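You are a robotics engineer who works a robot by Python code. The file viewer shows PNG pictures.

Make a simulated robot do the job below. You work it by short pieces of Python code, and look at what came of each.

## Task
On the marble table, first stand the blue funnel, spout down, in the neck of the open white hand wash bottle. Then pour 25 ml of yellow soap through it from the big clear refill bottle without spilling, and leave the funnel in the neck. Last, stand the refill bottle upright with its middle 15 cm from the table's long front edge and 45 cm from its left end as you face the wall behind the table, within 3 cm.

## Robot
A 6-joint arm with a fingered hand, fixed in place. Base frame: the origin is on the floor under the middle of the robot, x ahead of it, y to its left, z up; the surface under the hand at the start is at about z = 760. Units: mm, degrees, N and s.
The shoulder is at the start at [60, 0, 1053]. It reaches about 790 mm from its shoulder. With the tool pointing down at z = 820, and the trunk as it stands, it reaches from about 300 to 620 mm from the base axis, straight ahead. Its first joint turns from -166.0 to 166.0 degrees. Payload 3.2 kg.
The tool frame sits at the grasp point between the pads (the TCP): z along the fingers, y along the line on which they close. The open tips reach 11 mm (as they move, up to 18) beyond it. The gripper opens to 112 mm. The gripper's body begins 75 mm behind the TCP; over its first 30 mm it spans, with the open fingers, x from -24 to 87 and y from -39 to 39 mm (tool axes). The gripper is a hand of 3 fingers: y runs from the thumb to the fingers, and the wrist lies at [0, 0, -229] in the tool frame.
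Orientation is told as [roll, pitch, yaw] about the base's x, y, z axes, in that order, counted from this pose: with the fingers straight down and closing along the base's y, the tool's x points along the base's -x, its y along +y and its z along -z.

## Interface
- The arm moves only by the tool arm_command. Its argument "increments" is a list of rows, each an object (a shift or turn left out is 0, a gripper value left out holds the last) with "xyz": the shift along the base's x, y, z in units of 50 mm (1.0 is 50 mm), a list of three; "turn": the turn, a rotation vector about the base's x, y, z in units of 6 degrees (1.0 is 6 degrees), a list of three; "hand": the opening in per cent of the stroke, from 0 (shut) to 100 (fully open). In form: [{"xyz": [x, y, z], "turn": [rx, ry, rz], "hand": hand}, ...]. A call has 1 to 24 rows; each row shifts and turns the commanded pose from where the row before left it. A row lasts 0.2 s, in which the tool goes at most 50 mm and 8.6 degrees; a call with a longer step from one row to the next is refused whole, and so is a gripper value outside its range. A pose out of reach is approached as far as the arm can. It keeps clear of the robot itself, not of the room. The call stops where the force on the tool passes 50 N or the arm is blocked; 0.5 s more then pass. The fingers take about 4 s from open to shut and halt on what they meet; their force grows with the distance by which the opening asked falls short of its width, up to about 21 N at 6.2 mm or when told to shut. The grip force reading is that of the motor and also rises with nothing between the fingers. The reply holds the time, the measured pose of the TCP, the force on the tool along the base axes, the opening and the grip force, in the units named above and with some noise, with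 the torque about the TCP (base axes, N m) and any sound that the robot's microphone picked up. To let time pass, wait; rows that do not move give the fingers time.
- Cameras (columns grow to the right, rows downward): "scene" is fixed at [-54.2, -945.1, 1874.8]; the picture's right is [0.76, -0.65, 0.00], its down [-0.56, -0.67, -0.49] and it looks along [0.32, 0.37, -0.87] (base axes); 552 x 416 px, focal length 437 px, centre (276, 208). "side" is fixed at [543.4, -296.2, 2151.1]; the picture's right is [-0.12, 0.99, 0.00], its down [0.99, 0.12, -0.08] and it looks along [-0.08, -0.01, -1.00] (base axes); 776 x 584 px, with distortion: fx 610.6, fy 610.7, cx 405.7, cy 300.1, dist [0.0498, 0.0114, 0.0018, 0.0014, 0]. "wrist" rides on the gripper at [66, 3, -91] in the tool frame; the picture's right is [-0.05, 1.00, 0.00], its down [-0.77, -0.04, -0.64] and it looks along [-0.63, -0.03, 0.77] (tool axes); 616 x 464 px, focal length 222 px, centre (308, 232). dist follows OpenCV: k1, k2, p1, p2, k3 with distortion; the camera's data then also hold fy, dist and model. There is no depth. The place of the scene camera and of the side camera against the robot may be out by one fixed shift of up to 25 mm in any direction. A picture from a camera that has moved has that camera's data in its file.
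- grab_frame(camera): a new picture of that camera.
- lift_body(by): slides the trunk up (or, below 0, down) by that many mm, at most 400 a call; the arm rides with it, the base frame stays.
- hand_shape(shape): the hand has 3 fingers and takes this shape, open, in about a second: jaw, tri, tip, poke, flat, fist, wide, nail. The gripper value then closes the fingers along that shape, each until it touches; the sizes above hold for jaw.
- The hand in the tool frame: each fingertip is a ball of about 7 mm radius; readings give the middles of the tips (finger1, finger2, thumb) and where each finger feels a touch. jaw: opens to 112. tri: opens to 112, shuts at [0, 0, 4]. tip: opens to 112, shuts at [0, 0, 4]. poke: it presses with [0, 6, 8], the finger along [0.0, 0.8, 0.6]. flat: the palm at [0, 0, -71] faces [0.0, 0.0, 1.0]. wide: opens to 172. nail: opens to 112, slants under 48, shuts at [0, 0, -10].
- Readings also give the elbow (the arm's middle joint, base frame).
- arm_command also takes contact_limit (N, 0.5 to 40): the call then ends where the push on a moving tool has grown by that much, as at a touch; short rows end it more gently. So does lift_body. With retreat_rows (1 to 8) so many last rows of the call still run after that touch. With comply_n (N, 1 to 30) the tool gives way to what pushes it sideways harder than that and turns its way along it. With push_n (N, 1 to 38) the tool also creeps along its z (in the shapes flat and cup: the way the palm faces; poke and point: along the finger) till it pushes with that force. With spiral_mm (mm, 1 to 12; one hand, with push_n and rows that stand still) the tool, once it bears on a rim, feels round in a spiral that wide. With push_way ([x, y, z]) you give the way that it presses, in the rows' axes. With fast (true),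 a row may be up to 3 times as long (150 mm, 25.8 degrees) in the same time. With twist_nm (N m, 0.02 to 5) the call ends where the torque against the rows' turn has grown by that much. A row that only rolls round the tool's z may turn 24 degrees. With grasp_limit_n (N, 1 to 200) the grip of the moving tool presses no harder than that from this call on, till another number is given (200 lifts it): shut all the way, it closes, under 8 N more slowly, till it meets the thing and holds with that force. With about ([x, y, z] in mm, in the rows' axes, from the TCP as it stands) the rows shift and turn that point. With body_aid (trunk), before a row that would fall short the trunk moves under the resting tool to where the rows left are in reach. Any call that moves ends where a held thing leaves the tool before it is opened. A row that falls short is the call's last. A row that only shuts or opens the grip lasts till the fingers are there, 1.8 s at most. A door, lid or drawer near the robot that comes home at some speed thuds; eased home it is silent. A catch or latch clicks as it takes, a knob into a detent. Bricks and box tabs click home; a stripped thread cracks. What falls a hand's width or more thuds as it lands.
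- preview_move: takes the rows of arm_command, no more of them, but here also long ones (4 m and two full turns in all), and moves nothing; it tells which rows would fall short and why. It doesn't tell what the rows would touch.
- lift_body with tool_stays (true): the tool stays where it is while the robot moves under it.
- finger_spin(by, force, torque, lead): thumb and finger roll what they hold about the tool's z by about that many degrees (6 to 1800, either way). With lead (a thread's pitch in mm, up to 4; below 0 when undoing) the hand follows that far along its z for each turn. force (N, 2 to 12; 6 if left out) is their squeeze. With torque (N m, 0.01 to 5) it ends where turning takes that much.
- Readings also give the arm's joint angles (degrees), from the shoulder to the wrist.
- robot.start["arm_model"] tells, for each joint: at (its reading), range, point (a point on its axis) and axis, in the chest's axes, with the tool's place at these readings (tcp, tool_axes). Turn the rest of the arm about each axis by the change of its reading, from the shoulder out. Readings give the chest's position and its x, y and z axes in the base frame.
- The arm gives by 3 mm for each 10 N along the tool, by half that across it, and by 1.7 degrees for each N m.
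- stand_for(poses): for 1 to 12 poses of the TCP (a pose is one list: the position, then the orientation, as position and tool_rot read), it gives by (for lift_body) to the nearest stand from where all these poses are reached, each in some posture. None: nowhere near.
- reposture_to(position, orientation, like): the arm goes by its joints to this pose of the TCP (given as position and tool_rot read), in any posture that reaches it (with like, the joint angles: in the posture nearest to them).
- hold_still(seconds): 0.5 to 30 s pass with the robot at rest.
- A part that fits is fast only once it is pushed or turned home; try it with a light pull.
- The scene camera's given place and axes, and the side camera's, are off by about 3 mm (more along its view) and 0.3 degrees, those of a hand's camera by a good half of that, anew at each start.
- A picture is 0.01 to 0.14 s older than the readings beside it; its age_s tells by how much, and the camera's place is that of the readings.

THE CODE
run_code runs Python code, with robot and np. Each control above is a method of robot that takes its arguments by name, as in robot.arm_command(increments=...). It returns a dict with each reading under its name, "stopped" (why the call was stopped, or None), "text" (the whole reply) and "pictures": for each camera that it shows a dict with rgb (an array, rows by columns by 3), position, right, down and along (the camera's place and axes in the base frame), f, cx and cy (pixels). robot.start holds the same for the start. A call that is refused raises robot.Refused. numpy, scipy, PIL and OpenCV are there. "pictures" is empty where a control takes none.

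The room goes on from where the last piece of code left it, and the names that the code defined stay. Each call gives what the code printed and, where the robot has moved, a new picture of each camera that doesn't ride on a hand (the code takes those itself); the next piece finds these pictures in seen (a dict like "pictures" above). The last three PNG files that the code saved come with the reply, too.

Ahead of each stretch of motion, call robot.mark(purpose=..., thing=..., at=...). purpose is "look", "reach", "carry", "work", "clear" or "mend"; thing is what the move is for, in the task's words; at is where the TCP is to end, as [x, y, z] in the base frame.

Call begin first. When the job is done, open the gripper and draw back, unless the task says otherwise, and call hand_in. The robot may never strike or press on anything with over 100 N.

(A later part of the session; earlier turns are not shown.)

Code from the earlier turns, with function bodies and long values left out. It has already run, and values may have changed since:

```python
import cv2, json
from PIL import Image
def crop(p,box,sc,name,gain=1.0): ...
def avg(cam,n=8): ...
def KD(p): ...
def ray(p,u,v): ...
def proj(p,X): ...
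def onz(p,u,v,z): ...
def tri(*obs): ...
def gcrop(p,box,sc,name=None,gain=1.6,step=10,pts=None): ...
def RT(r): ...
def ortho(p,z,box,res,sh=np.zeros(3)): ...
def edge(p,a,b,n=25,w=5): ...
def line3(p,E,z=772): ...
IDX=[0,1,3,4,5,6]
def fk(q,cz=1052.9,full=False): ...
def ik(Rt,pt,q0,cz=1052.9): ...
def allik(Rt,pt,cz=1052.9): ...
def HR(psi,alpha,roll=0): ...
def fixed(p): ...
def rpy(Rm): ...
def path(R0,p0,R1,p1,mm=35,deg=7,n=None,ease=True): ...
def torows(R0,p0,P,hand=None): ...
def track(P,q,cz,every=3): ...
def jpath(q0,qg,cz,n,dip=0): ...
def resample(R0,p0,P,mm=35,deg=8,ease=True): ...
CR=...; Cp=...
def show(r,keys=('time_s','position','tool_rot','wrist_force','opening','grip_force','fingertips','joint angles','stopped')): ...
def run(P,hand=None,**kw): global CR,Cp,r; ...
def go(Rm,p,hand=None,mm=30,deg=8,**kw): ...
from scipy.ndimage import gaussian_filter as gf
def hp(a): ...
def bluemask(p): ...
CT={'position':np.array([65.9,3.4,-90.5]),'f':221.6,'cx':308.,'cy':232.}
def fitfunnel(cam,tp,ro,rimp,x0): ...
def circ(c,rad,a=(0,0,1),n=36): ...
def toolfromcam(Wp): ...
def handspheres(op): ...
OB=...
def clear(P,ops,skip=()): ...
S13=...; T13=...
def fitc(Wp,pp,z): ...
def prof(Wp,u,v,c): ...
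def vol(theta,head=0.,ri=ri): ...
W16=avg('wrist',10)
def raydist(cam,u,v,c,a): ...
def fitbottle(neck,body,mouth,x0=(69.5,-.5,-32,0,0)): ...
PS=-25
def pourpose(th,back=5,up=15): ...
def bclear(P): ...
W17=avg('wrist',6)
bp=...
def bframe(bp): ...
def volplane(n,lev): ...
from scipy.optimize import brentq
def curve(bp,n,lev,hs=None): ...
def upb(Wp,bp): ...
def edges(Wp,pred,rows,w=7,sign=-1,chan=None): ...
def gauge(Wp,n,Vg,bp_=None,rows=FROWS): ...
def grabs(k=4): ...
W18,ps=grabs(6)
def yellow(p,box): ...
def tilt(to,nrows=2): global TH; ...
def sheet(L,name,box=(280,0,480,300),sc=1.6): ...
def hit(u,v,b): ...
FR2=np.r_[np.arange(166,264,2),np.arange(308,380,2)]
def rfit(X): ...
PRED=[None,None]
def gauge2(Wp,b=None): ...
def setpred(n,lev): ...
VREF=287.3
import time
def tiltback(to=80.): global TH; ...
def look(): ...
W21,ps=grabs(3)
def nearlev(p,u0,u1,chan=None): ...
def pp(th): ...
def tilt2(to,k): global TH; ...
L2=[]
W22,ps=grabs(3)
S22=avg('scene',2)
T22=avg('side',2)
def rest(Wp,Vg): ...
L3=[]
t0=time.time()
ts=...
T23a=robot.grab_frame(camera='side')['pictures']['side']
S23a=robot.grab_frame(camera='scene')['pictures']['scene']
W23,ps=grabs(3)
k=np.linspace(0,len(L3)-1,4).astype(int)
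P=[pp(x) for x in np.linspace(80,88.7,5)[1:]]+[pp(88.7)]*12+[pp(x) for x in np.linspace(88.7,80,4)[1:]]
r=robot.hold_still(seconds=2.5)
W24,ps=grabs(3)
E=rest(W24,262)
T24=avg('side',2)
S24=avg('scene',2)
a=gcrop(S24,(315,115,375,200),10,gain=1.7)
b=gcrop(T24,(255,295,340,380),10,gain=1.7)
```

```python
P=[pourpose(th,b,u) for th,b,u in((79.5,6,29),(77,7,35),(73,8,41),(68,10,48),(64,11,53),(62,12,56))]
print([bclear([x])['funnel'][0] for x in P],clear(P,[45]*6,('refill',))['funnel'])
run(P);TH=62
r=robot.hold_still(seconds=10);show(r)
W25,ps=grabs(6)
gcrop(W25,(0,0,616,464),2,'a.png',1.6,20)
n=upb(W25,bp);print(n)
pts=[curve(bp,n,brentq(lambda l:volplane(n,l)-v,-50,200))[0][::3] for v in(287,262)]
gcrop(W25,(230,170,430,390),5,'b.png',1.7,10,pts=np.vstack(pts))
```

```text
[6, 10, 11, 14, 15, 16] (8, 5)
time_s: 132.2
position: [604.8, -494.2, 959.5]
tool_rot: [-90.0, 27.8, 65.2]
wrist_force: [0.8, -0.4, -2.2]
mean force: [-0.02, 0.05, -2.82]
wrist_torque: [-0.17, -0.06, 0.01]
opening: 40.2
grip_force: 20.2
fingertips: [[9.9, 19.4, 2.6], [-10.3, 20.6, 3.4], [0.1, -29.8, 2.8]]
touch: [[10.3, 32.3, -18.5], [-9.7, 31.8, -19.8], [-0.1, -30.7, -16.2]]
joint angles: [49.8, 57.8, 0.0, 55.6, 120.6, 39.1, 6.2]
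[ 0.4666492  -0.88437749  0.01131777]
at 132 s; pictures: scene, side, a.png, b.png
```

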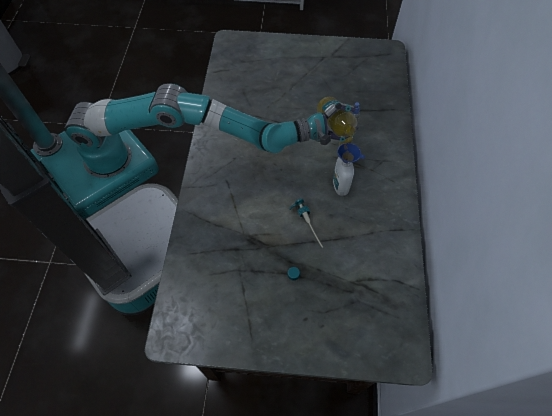

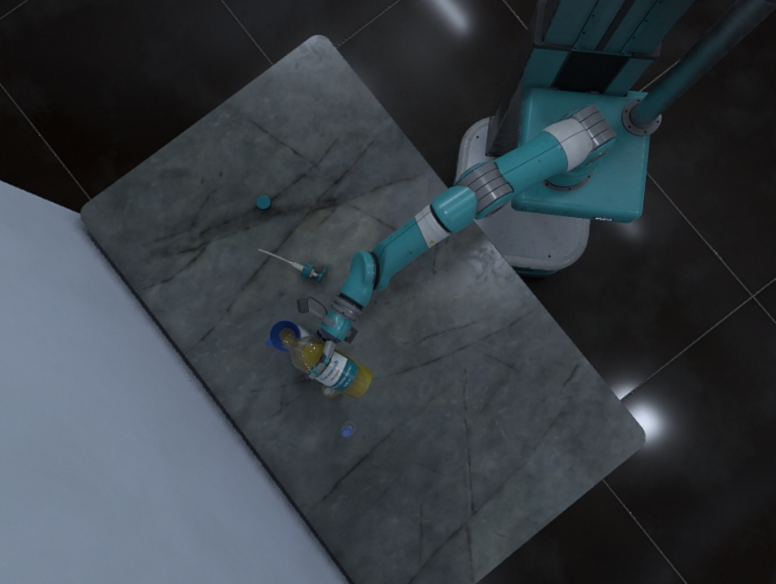

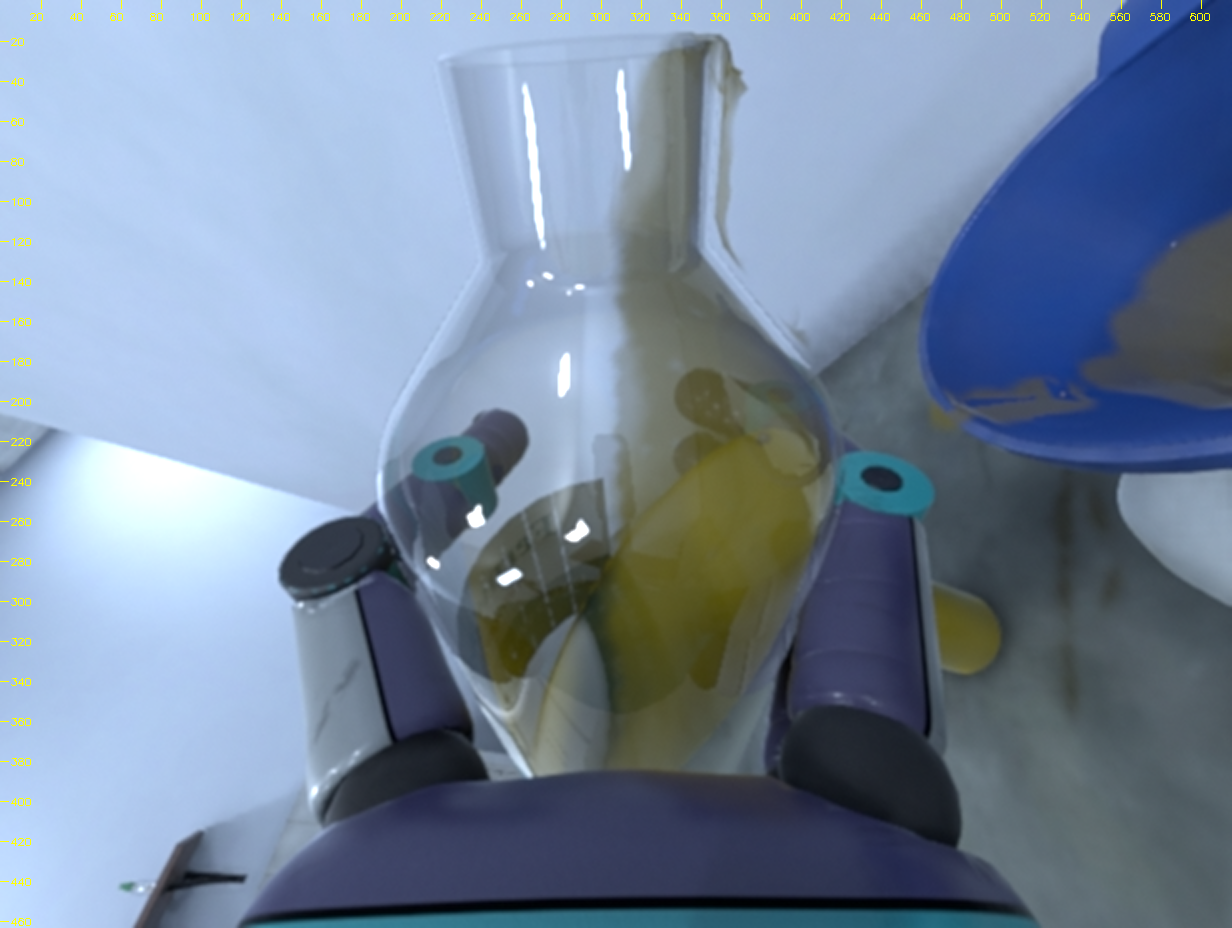

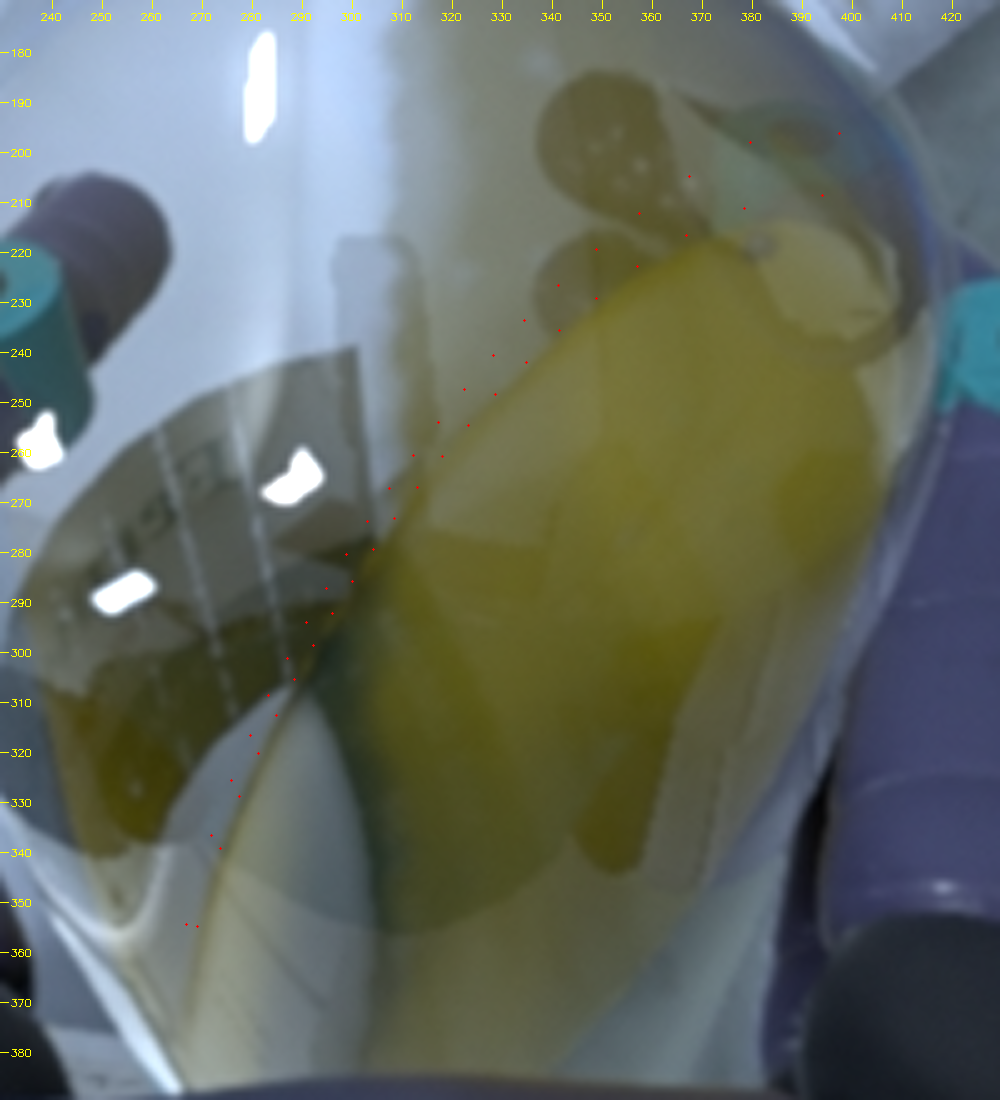

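```python
def strip(Wp,b,Vs,hs):
    n=upb(Wp,b);B,o=bframe(b);out=[]
    for v in Vs:
        lev=brentq(lambda l:volplane(n,l)-v,-50,200)
        c=curve(b,n,lev,hs)[0].astype(np.float32);assert len(c)==len(hs)
        out.append(cv2.remap(Wp['rgb'].astype(np.float32),c[None,:,0],c[None,:,1],cv2.INTER_CUBIC)[0])
    return np.array(out)
Vs=np.arange(225,325,.5);hs=np.arange(28,122,.5)
ims=[]
for Wp in(W17,W18,W22,W24,W25):
    st=strip(Wp,bp,Vs,hs);g=gf(np.log(st[...,2]+8)-np.log(st[...,0]+8),(4,4));gr=np.gradient(g,axis=0)
    c=287 if Wp is W17 or Wp is W18 else 279 if Wp is W22 else 264
    m=np.abs(Vs-c)<14
    est=Vs[m][np.argmax(gr[m],0)];print(est[::12],np.median(est),np.median(est[:40]),np.median(est[110:]))
    a=cv2.resize(np.clip(st*1.9,0,255).astype(np.uint8),None,fx=1.7,fy=3)
    for v in range(230,325,10):
        y=int((v-225)*6);cv2.line(a,(0,y),(10,y),(255,0,0));cv2.putText(a,str(v),(12,y+4),0,.35,(255,0,0))
    ims.append(a)
Image.fromarray(np.hstack(ims)).save('a.png')
# has the bottle moved in the hand?
for box in((215,10,260,140),(255,232,308,262)):
    x0,y0,x1,y1=box
    f=lambda W:(lambda g:np.hypot(*np.gradient(gf(g,.8))))(W['rgb'].mean(2))[y0:y1,x0:x1].astype(np.float32)
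    wm=np.eye(2,3,dtype=np.float32);print(cv2.findTransformECC(f(W17),f(W25),wm,cv2.MOTION_TRANSLATION))
S25=avg('scene',6);T25=avg('side',6)
a=gcrop(W25,(430,150,616,390),3,None,1.8,20);b=gcrop(S25,(315,120,375,200),9,gain=1.7)
Image.fromarray(np.hstack([a,b])).save('b.png')
```

```text
[298.  291.  298.5 300.5 289.  294.  293.5 280.5 281.5 283.  284.  283.5
 283.  283.  283.5 284. ] 284.0 297.25 283.5
[295.  300.5 300.5 300.5 300.5 275.  278.  281.  280.5 281.5 286.  288.5
 289.5 287.5 286.  287.5] 287.0 300.5 287.0
[292.5 291.  292.5 292.5 265.5 265.5 267.5 270.  274.  277.5 283.  278.5
 273.5 275.5 276.5 275.5] 276.0 292.5 276.5
[277.5 277.5 277.5 250.5 250.5 250.5 251.5 257.5 267.5 267.  262.  260.
 259.  259.  262.  263. ] 260.0 277.5 260.75
[261.5 258.  269.5 277.5 254.  266.5 255.5 261.  277.5 262.  261.  258.
 258.  257.5 259.  257. ] 259.5 265.0 258.0
(0.9359040943180871, array([[ 1.        ,  0.        , -0.4749932 ],
       [ 0.        ,  1.        ,  0.96124077]], dtype=float32))
(0.6432394996467966, array([[ 1.       ,  0.       ,  2.1137636],
       [ 0.       ,  1.       , -2.1723204]], dtype=float32))
at 132 s; pictures: a.png, b.png
```

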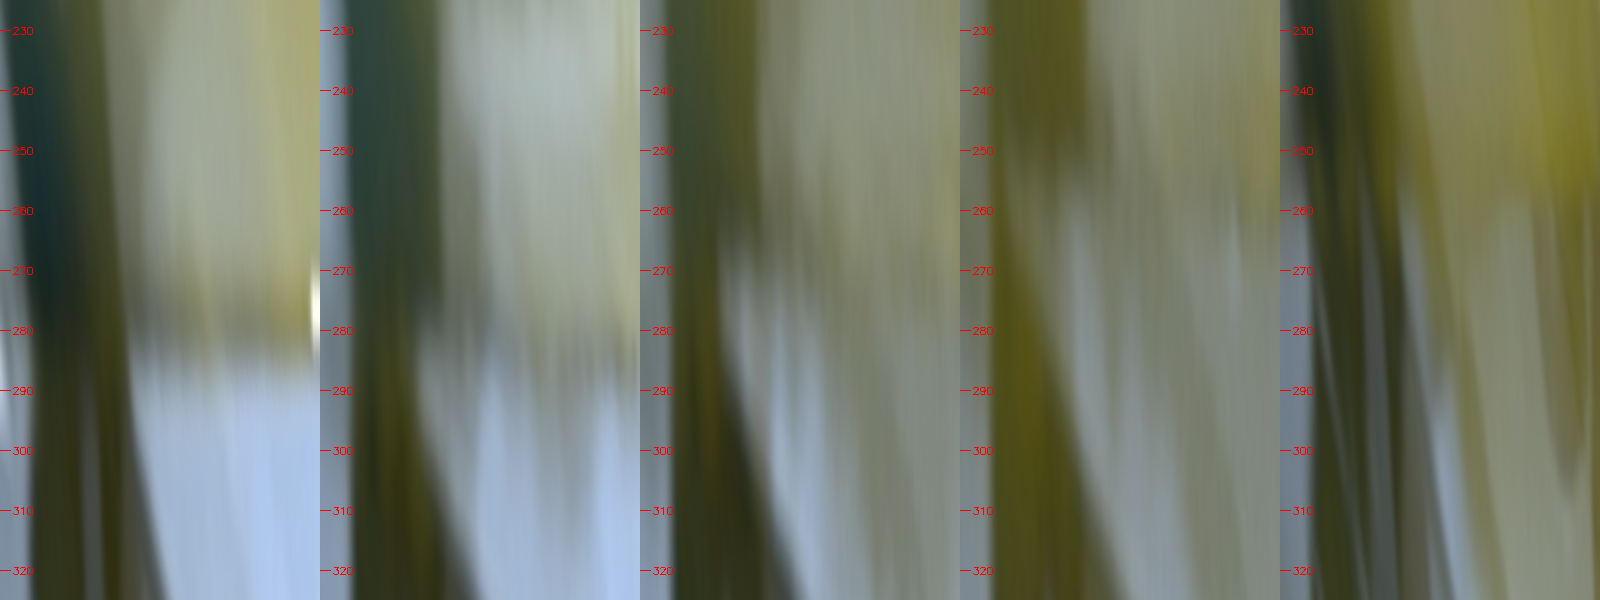

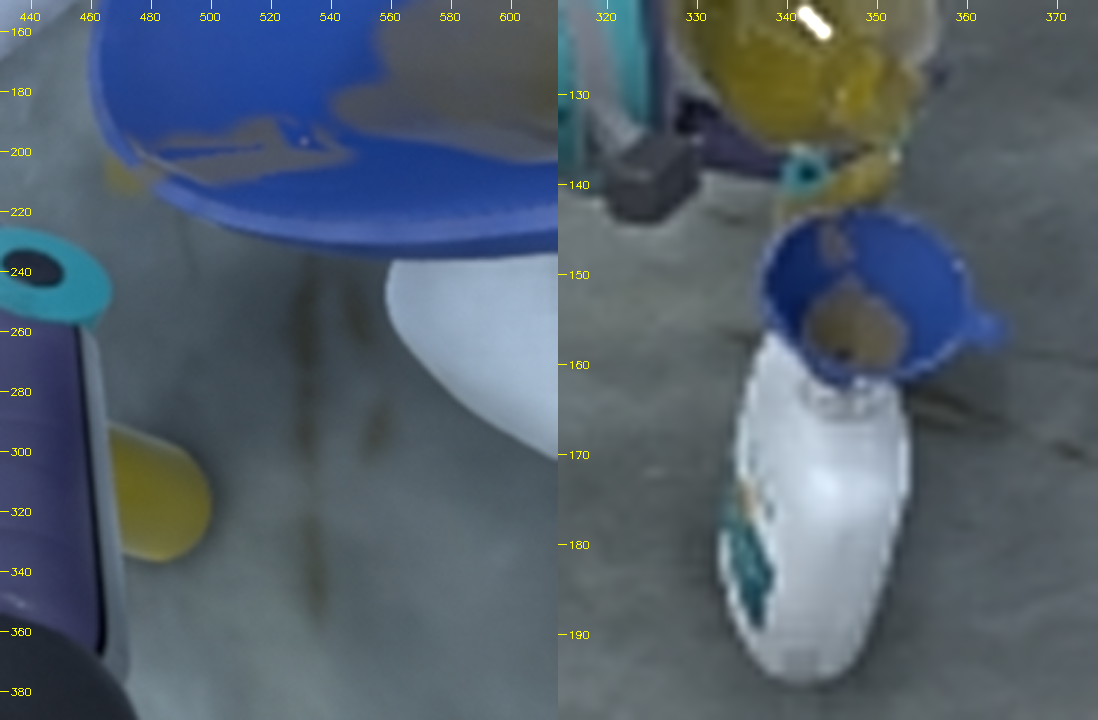

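```python
TG=np.array([456.5,-175.]);Rs=HR(20,0);ps_=np.r_[TG,877.]+Rs[:,2]*30.5
robot.mark(purpose='carry',thing='big clear refill bottle',at=ps_.tolist())
P=[];pe=ps_+[0,0,14]
for u in np.linspace(0,1,23)[1:]:
    sm=u*u*(3-2*u);p=Cp+(pe-Cp)*sm;p[2]=Cp[2]+(pe[2]-Cp[2])*sm**2.2+10*np.sin(np.pi*u)
    v=min(u/0.72,1);P.append((HR(PS+45*sm,0,62*(1-v*v*(3-2*v))),p))
c1=bclear(P);c2=clear(P,[45]*len(P),('refill',));print(c1,c2)
track(P,np.array(r['joint angles'])[IDX],903.7,5)
pv=robot.preview_move(increments=torows(CR,Cp,P+[(Rs,ps_),(Rs,ps_-Rs[:,2]*110+[0,0,15])]))['text'];print(pv)
if pv.startswith('every') and min(v[0] for v in c1.values())>=8 and min(v[0] for v in c2.values())>=7:
    run(P);r=robot.hold_still(seconds=4);show(r)
    W26,ps=grabs(8);T26=avg('side',3)
    a=gcrop(W16,(220,210,400,370),4,None,1.8,20);b=gcrop(W26,(220,210,400,370),4,None,1.8,20)
    Image.fromarray(np.hstack([a,b])).save('a.png')
    S26=avg('scene',6)
    a=gcrop(S13,(315,110,375,200),9,gain=1.7);b=gcrop(S26,(315,110,375,200),9,gain=1.7)
    Image.fromarray(np.hstack([a,b])).save('b.png')
    a=gcrop(T13,(255,305,355,405),7,gain=1.7);b=gcrop(T26,(255,305,355,405),7,gain=1.7)
    Image.fromarray(np.hstack([a,b])).save('c.png')
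```

```text
{'white': (52, 0), 'white2': (56, 0), 'white3': (76, 0), 'funnel': (18, 0), 'pump': (206, 0), 'pump2': (194, 8), 'spray': (30, 0), 'blue': (71, 0), 'cap': (366, 0)} {'white': (34, 0), 'white2': (38, 0), 'white3': (59, 0), 'funnel': (9, 0), 'pump': (160, 0), 'pump2': (145, 0), 'spray': (60, 0), 'blue': (137, 2), 'cap': (297, 0), 'table': (77, 21)}
0 [ 50.  57.  56. 120.  39.   6.] dq 1.0 e 0.0 tcp [ 604. -492.  964.] wr [ 396. -397.  964.]
5 [ 50.  47.  76. 115.  53. -21.] dq 7.0 e 0.0 tcp [ 583. -434.  968.] wr [ 364. -368.  968.]
10 [ 51.  37.  99. 102.  74. -61.] dq 8.0 e 0.0 tcp [ 545. -329.  957.] wr [ 316. -319.  957.]
15 [ 50.  33. 116.  87.  91. -90.] dq 4.0 e 0.0 tcp [ 507. -225.  924.] wr [ 283. -272.  924.]
20 [  49.   35.  124.   79.   99. -101.] dq 1.0 e 0.0 tcp [ 486. -167.  893.] wr [ 271. -244.  893.]
21 [  49.   36.  124.   79.  100. -102.] dq 1.0 e 0.0 tcp [ 485. -165.  891.] wr [ 270. -243.  891.]
every row is in reach
fingertips at the last pose, as now bent (base frame): [[392.0, -220.0, 901.0], [392.0, -221.0, 881.0], [374.0, -174.0, 891.0]]
time_s: 140.9
position: [485.9, -164.9, 889.2]
tool_rot: [-133.0, 90.1, 67.1]
wrist_force: [0.4, 0.1, -2.8]
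mean force: [0.02, -0.13, -2.7]
wrist_torque: [0.06, -0.1, -0.01]
opening: 40.1
grip_force: 19.7
fingertips: [[9.9, 19.4, 2.6], [-10.3, 20.6, 3.4], [0.1, -29.8, 2.8]]
touch: [[10.5, 31.2, -18.5], [-9.6, 31.6, -19.7], [0.8, -32.3, -17.1]]
joint angles: [49.1, 36.0, 0.0, 124.0, 78.8, 99.9, -101.9]
at 141 s; pictures: scene, side, a.png, b.png, c.png
```

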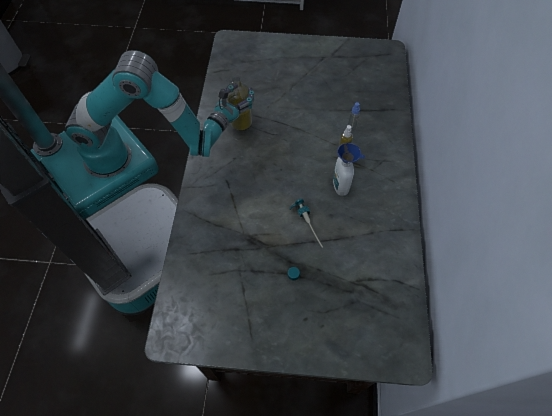

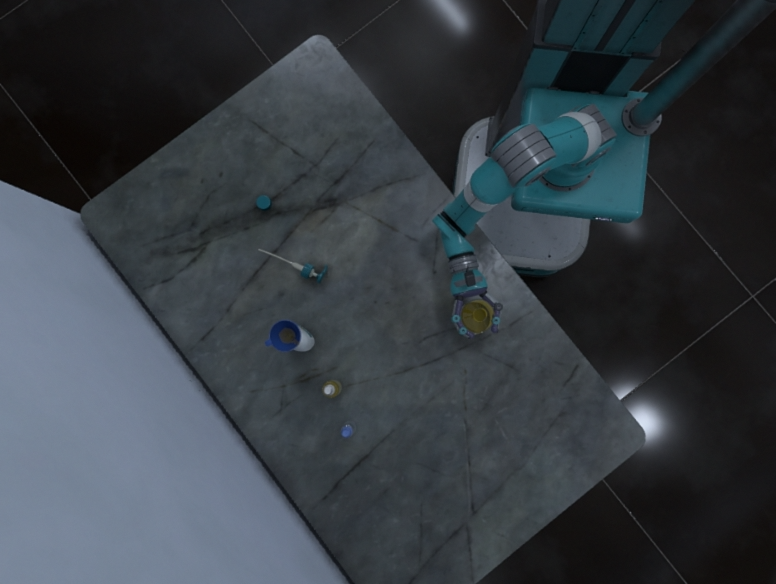

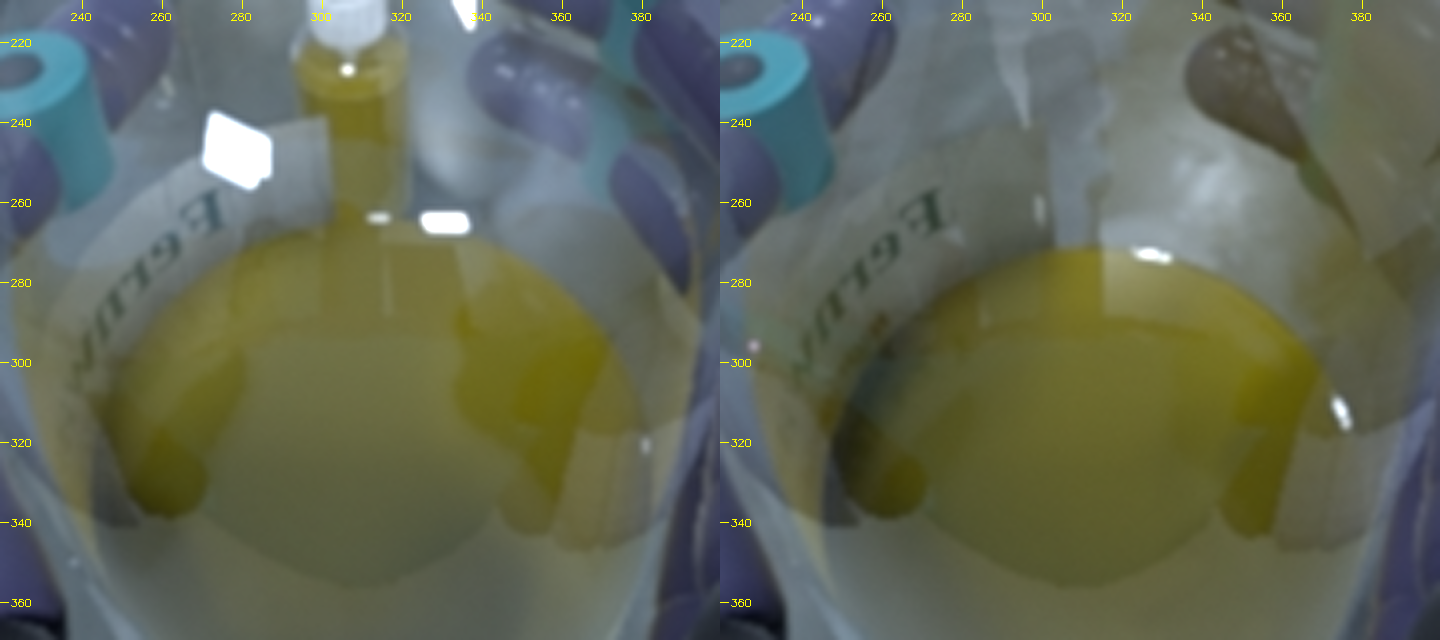

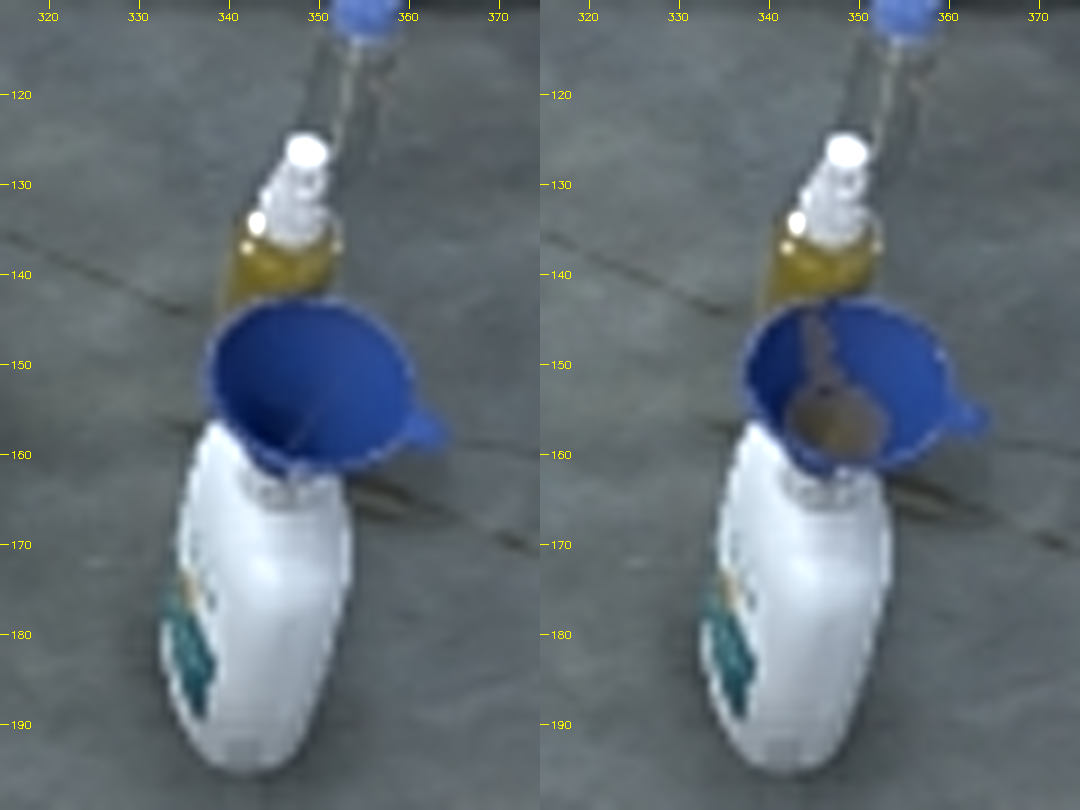

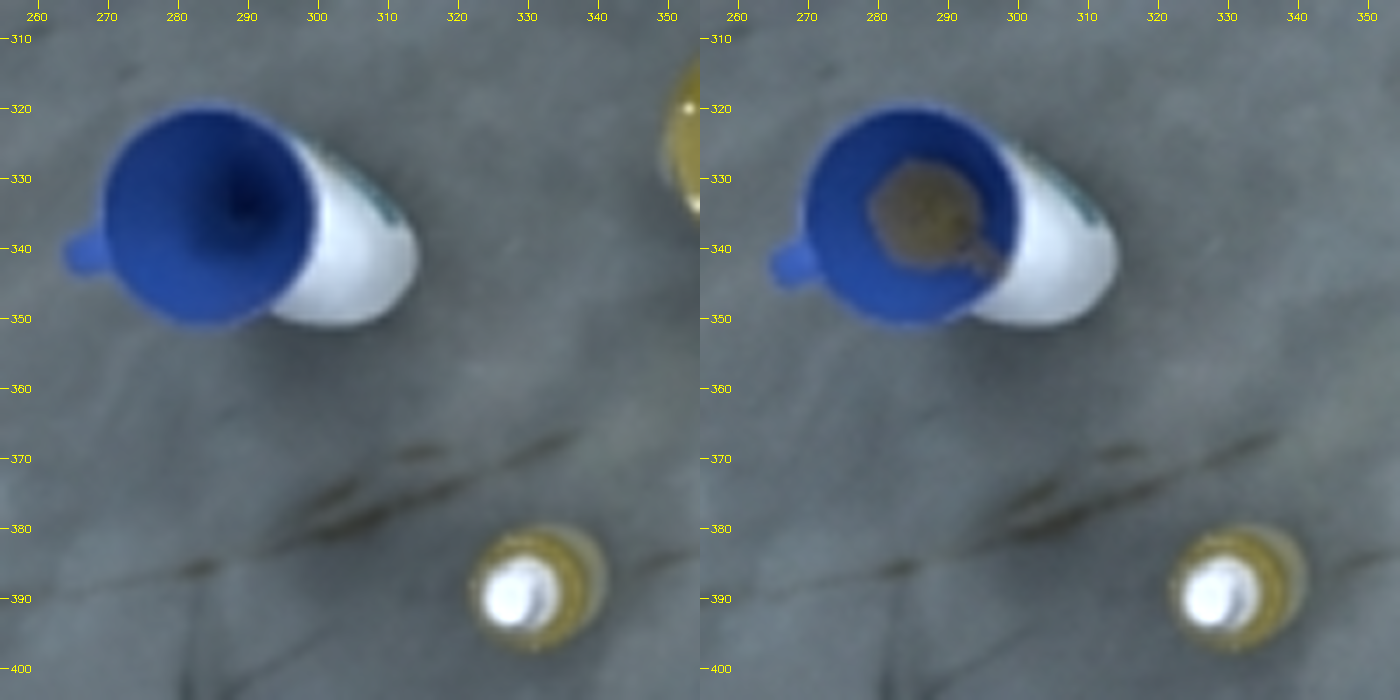

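```python
def uplevel(Wp,b,hc):
    n=upb(Wp,b);B,o=bframe(b);ph=np.radians(np.arange(-60,61,2.));H=np.arange(hc-4,hc+4,.05);st=[]
    for h in H:
        y=34.5*np.sin(ph);z=34.5*np.cos(ph);x=h-(n[1]*y+n[2]*z)/n[0]
        c=proj(CT,np.stack([x,y,z],1)@B.T+o).astype(np.float32)
        st.append(cv2.remap(Wp['rgb'].astype(np.float32),c[None,:,0],c[None,:,1],cv2.INTER_CUBIC)[0])
    st=np.array(st);g=gf(np.log(st[...,2]+8)-np.log(st[...,0]+8),(8,1));est=H[np.argmax(np.gradient(g,axis=0),0)]
    print(n.round(4),est[::5].round(1));return np.median(est)
b16=np.array([69.78,.27,-33.25,-.0027,-.0228]);b26=bp.copy();b26[0]-=.1
h0=uplevel(W16,b16,78);h1=uplevel(W26,b26,71.5);print(h0,h1,'ml',(h0-h1)*3.739)
print('bottle by side cam',onz(fixed(T26),478,317,850))
d=T26['rgb']*(T13['rgb'][200:450,200:330].mean()/T26['rgb'][200:450,200:330].mean())-T13['rgb']
gcrop({'rgb':cv2.GaussianBlur(d,(0,0),.8)*5+128},(200,240,460,480),4,'a.png',1,20)
print(onz(W25,470,207,762),proj(fixed(T26),onz(W25,470,207,762)))
```

```text
[ 9.997e-01 -9.000e-04  2.590e-02] [77.  76.6 76.7 76.6 76.4 76.7 75.2 76.5 74.6 76.4 76.  76.  75.1]
[9.998e-01 1.000e-04 2.030e-02] [74.8 69.7 69.3 69.4 69.8 69.6 69.3 69.6 68.1 69.6 69.8 69.8 69.8]
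76.39999999999986 69.59999999999988 ml 25.425199999999936
bottle by side cam [ 449.79260907 -166.27378749  850.        ]
[ 711.42438726 -557.16901562  762.        ] [[286.14079597 414.84122975]]
at 141 s; pictures: a.png
```

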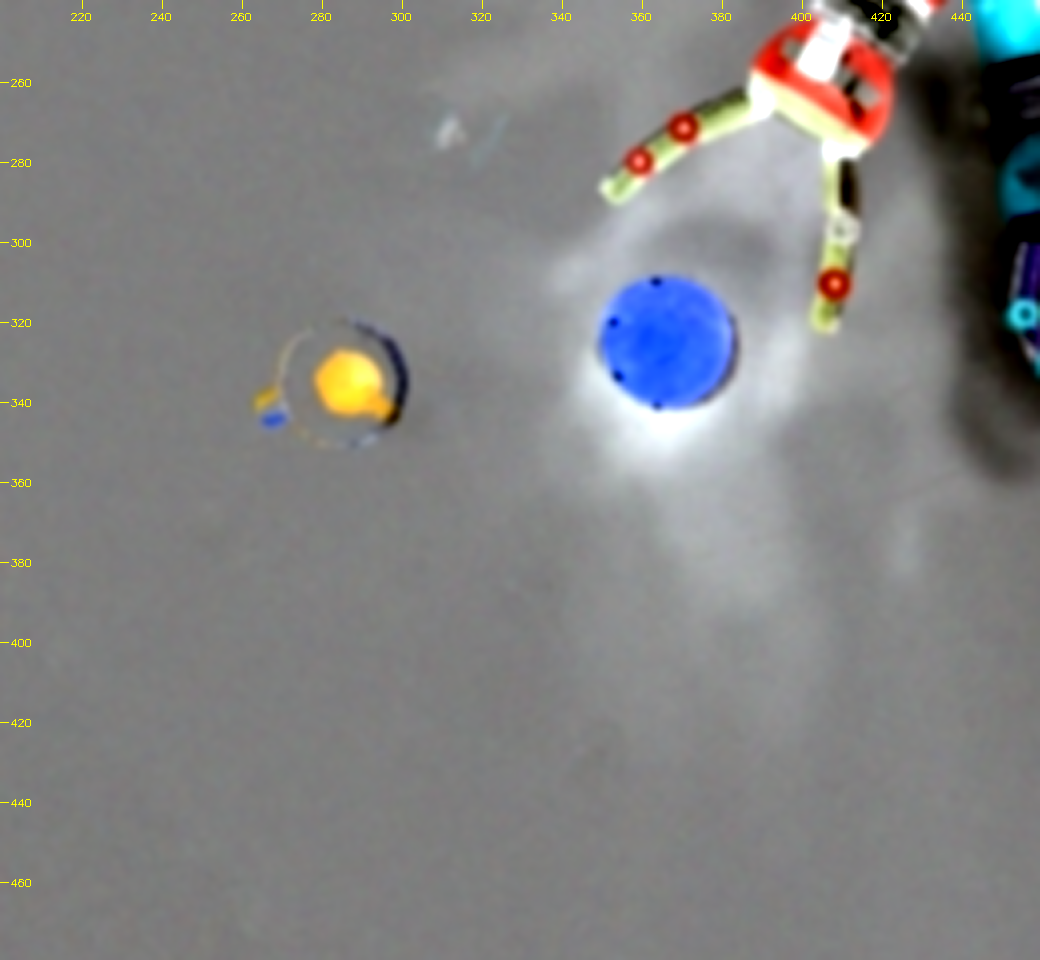

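```python
a=T26['rgb'][295:340,455:500];m=(a[...,0]-a[...,2])>15;ys,xs=np.nonzero(m)
(cx,cy),rad=cv2.minEnclosingCircle(np.stack([xs,ys],1).astype(np.float32));bc=onz(fixed(T26),cx+455,cy+295,850);print(cx+455,cy+295,rad,bc)
d=np.clip(np.array([452.8,-176])-bc[:2],-6,6)*0.7;print(d)
p1=Cp+np.r_[d,-7]
run([(CR,Cp+np.r_[d*.5,-3]),(CR,p1)]+[(CR,p1+[0,0,-z]) for z in(2.5,4.5,6,7,8)],contact_limit=4)
r=robot.hold_still(seconds=0.6);show(r)
```

```text
477.3295955657959 315.7825107574463 16.38405418395996 [ 447.39818927 -167.96231666  850.        ]
[ 3.78126751 -4.2       ]
STOPPED stopped in row 7: the force on the tool changed by as much as was asked; the commanded pose now lies on the row's line, as far along as the tool got
time_s: 143.7
position: [490.0, -169.4, 875.9]
tool_rot: [6.8, 90.0, -152.9]
wrist_force: [1.0, -1.2, -0.5]
mean force: [0.16, 0.16, -1.22]
wrist_torque: [0.03, -0.06, 0.01]
opening: 40.1
grip_force: 20.4
fingertips: [[9.9, 19.4, 2.6], [-10.3, 20.6, 3.4], [0.1, -29.8, 2.8]]
touch: [[10.0, 31.4, -19.5], [-10.0, 32.0, -20.1], [0.4, -31.6, -16.2]]
joint angles: [49.1, 38.9, 0.0, 122.2, 78.8, 100.3, -103.2]
at 144 s; pictures: scene, side
```

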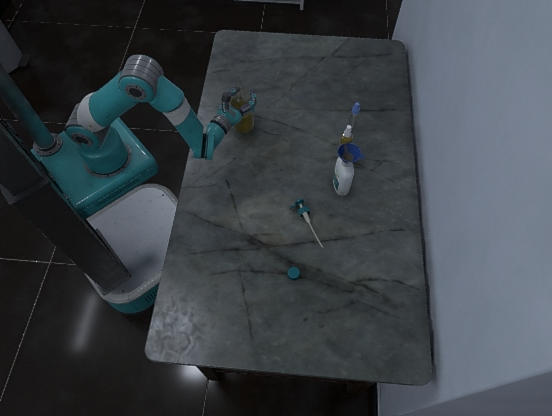

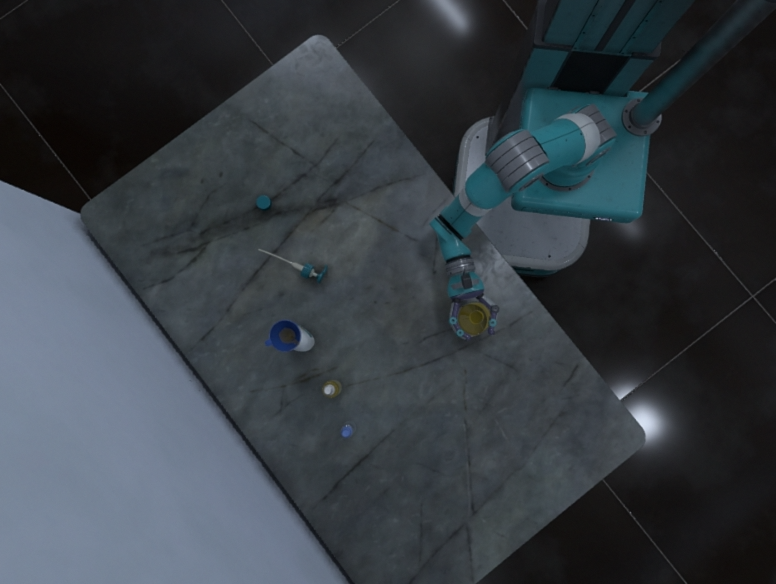

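```python
dz=Rs[:,2];P=resample(CR,Cp,[(Rs,Cp-dz*50+[0,0,5]),(Rs,Cp-dz*90+[0,0,25]),(HR(15,6),Cp-dz*125+[0,-20,70]),(HR(10,14),Cp-dz*140+[0,-45,120])],mm=22)
pv=robot.preview_move(increments=torows(CR,Cp,P))['text'];print(pv)
OB['refill']=(*(Cp-dz*30.5)[:2],36,947);print(clear(P,[112]*len(P)))
robot.mark(purpose='clear',thing='big clear refill bottle',at=P[-1][1].tolist())
run([(CR,Cp)],hand=100);show(r)
if pv.startswith('every') and r['opening']>92:
    run(P,100);show(r)
S27=avg('scene',8);T27=avg('side',8);W27=avg('wrist',4)
a=gcrop(S27,(215,75,275,145),10,gain=1.8);b=gcrop(T27,(440,283,510,353),10,gain=1.7)
Image.fromarray(np.hstack([a,b])).save('a.png');gcrop(W27,(0,0,616,464),2,'b.png',1.6,20)
```

```text
every row is in reach
fingertips at the last pose, as now bent (base frame): [[367.0, -281.0, 1005.0], [362.0, -283.0, 986.0], [355.0, -232.0, 995.0]]
{'refill': (13, 0), 'white': (263, 9), 'white2': (260, 8), 'white3': (278, 9), 'funnel': (248, 10), 'pump': (258, 6), 'pump2': (234, 6), 'spray': (236, 0), 'blue': (259, 0), 'cap': (347, 4), 'table': (63, 0)}
time_s: 145.2
position: [488.9, -169.1, 876.9]
tool_rot: [4.0, 89.9, -155.9]
wrist_force: [-0.4, 0.4, 0.2]
mean force: [0.32, -0.27, -0.15]
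wrist_torque: [-0.01, -0.02, 0.0]
opening: 111.6
grip_force: 0.0
fingertips: [[9.5, 62.7, 5.8], [-10.1, 62.9, 4.6], [0.1, -64.4, 2.9]]
joint angles: [49.1, 38.8, 0.0, 122.4, 78.8, 100.3, -103.3]
time_s: 147.9
position: [359.9, -262.8, 995.2]
tool_rot: [0.2, 76.3, -170.0]
wrist_force: [0.8, 0.6, -0.5]
wrist_torque: [0.04, 0.02, 0.02]
opening: 111.7
grip_force: 0.1
fingertips: [[9.5, 62.7, 5.8], [-10.1, 62.9, 4.6], [0.1, -64.4, 2.9]]
joint angles: [75.0, 10.4, 0.0, 118.6, 54.7, 92.5, -65.1]
at 148 s; pictures: scene, side, a.png, b.png
```

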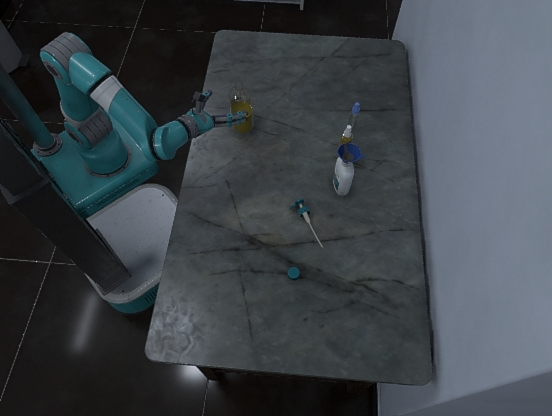

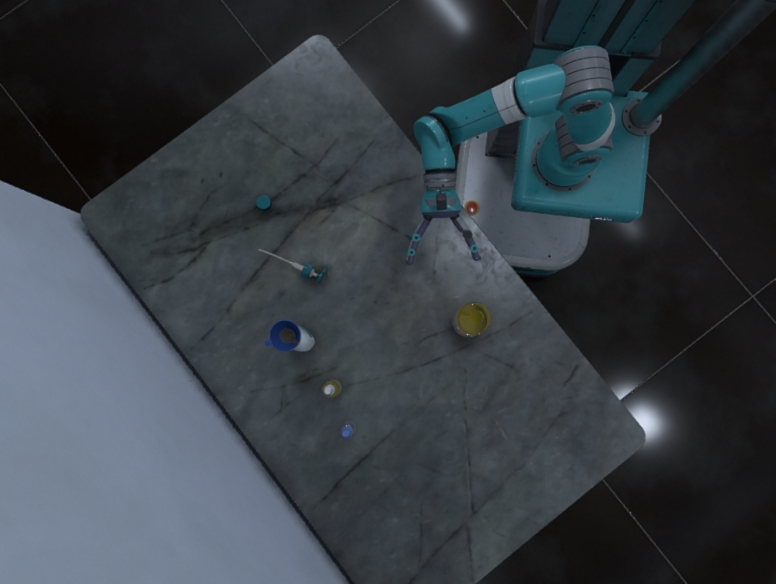

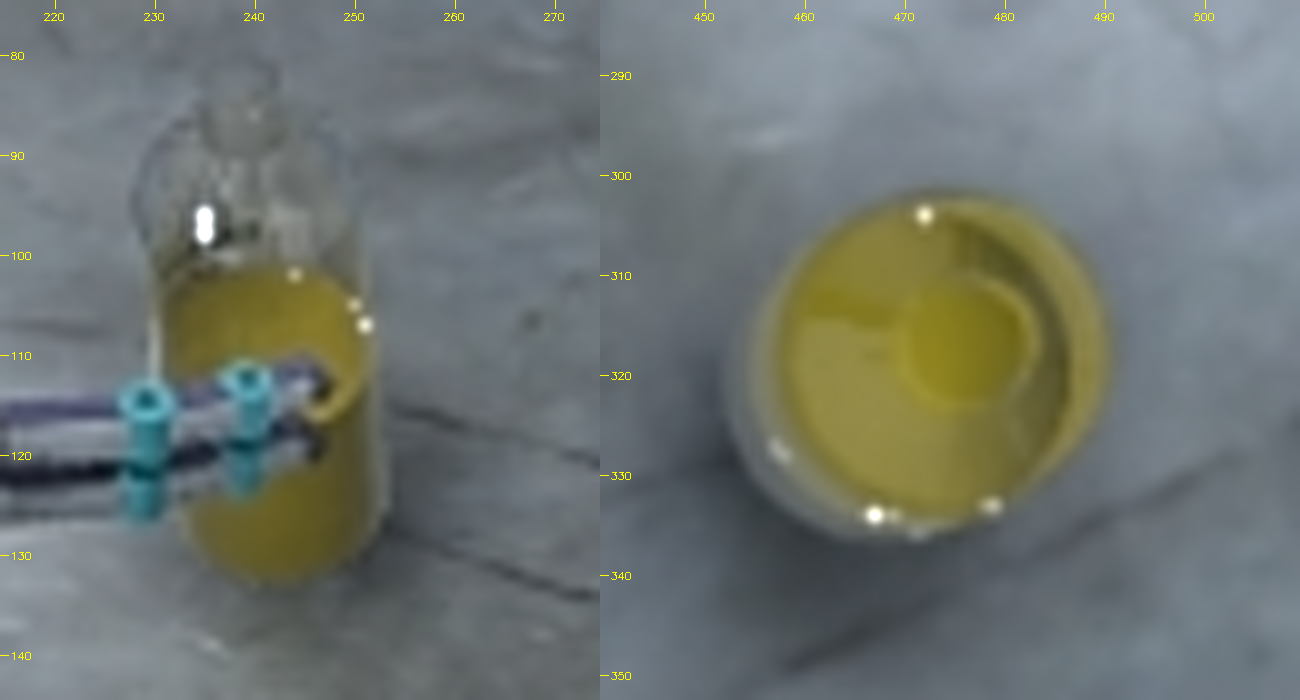

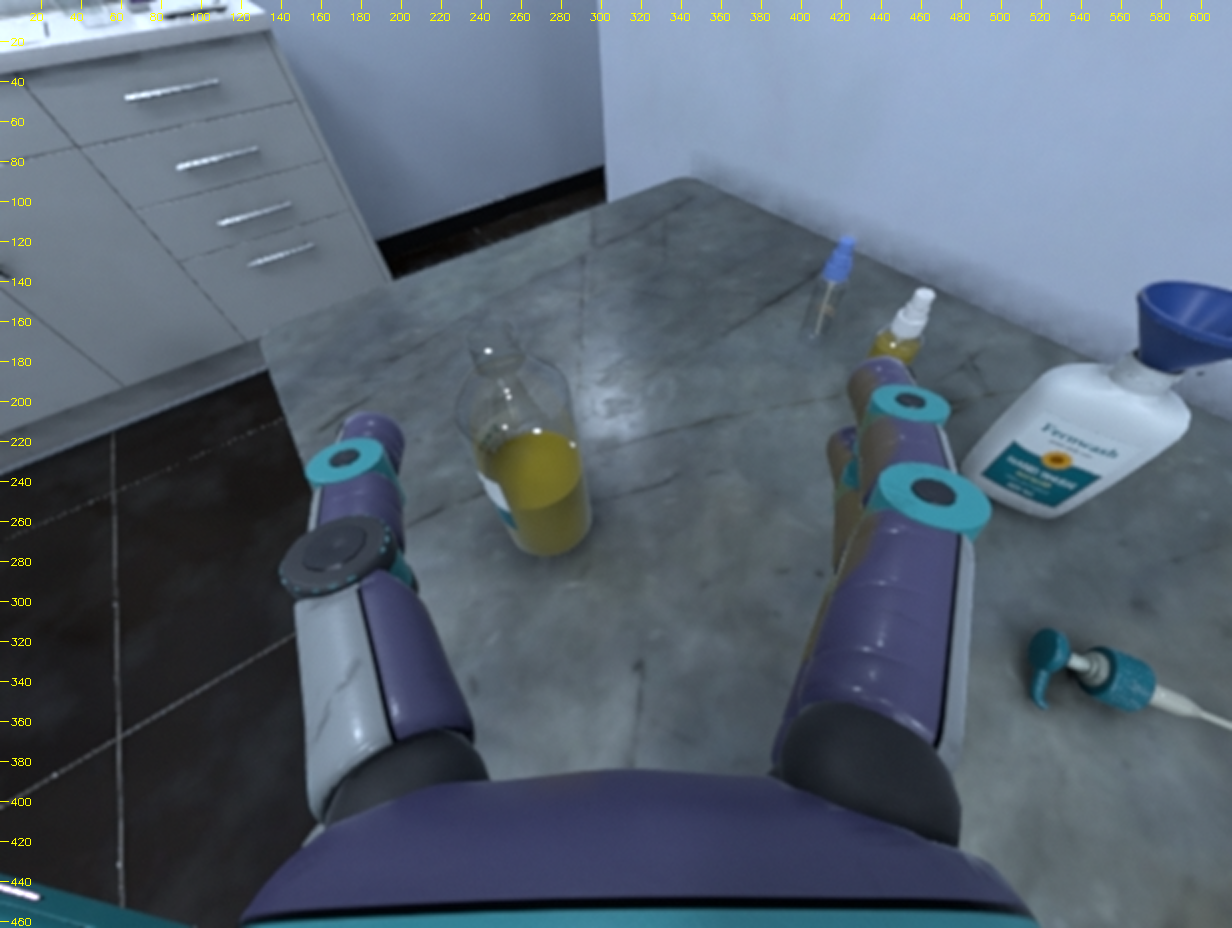

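```python
X,e=tri((fixed(S27),238.7,83.5),(fixed(T27),475.8,317));print(X,e)
for C in(np.array([663.3,249.2]),np.array([666,247.7])):
    d=X[:2]-C;print('from front',d@[.7075,-.7067],'from left',d@[-.7067,-.7075])
print('funnel rim',tri((fixed(S27),348.8,152.2),(fixed(T27),284.7,335.2)))
a=gcrop(S27,(315,110,375,200),8,gain=1.7);b=gcrop(T27,(250,295,340,385),8,gain=1.7)
Image.fromarray(np.hstack([a,b])).save('a.png')
```

```text
[ 457.4 -181.6  945.4] [0.6, 0.6]
from front 158.77210999999997 from left 450.30053
from front 155.80180999999993 from left 451.14737
funnel rim (array([ 537.3, -552.2,  928.2]), [0.6, 0.6])
at 148 s; pictures: a.png
```

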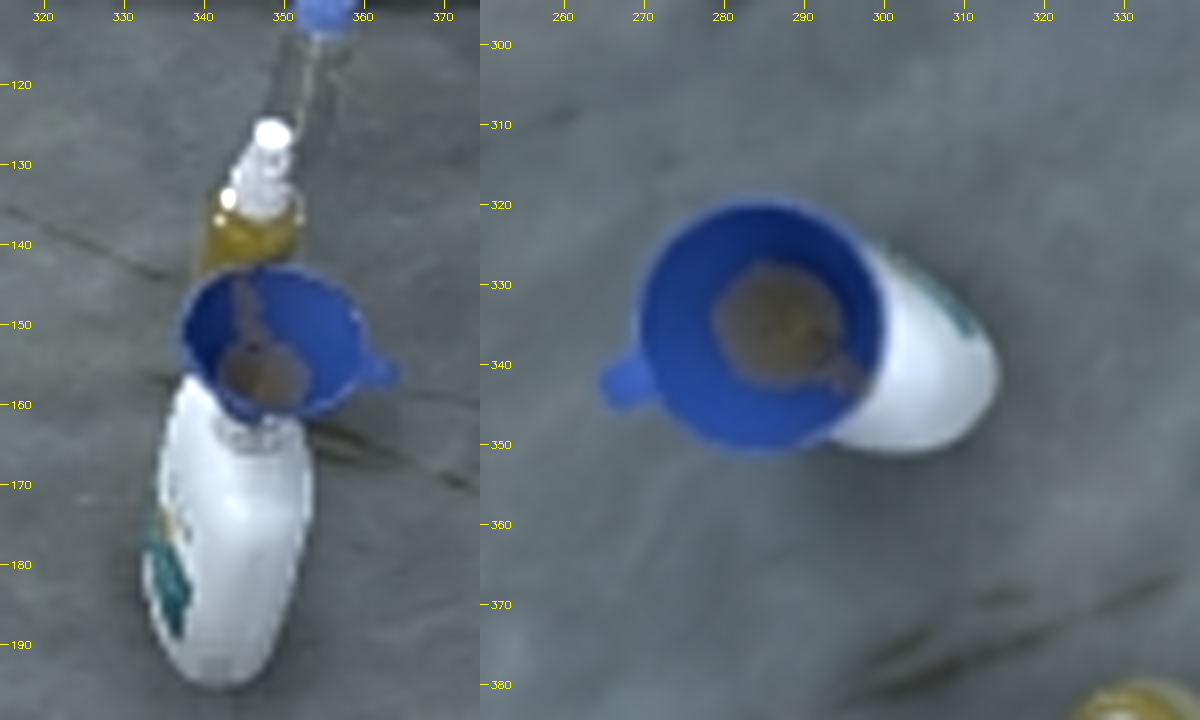

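Request:
hand_in()

```text
Handed in.
```

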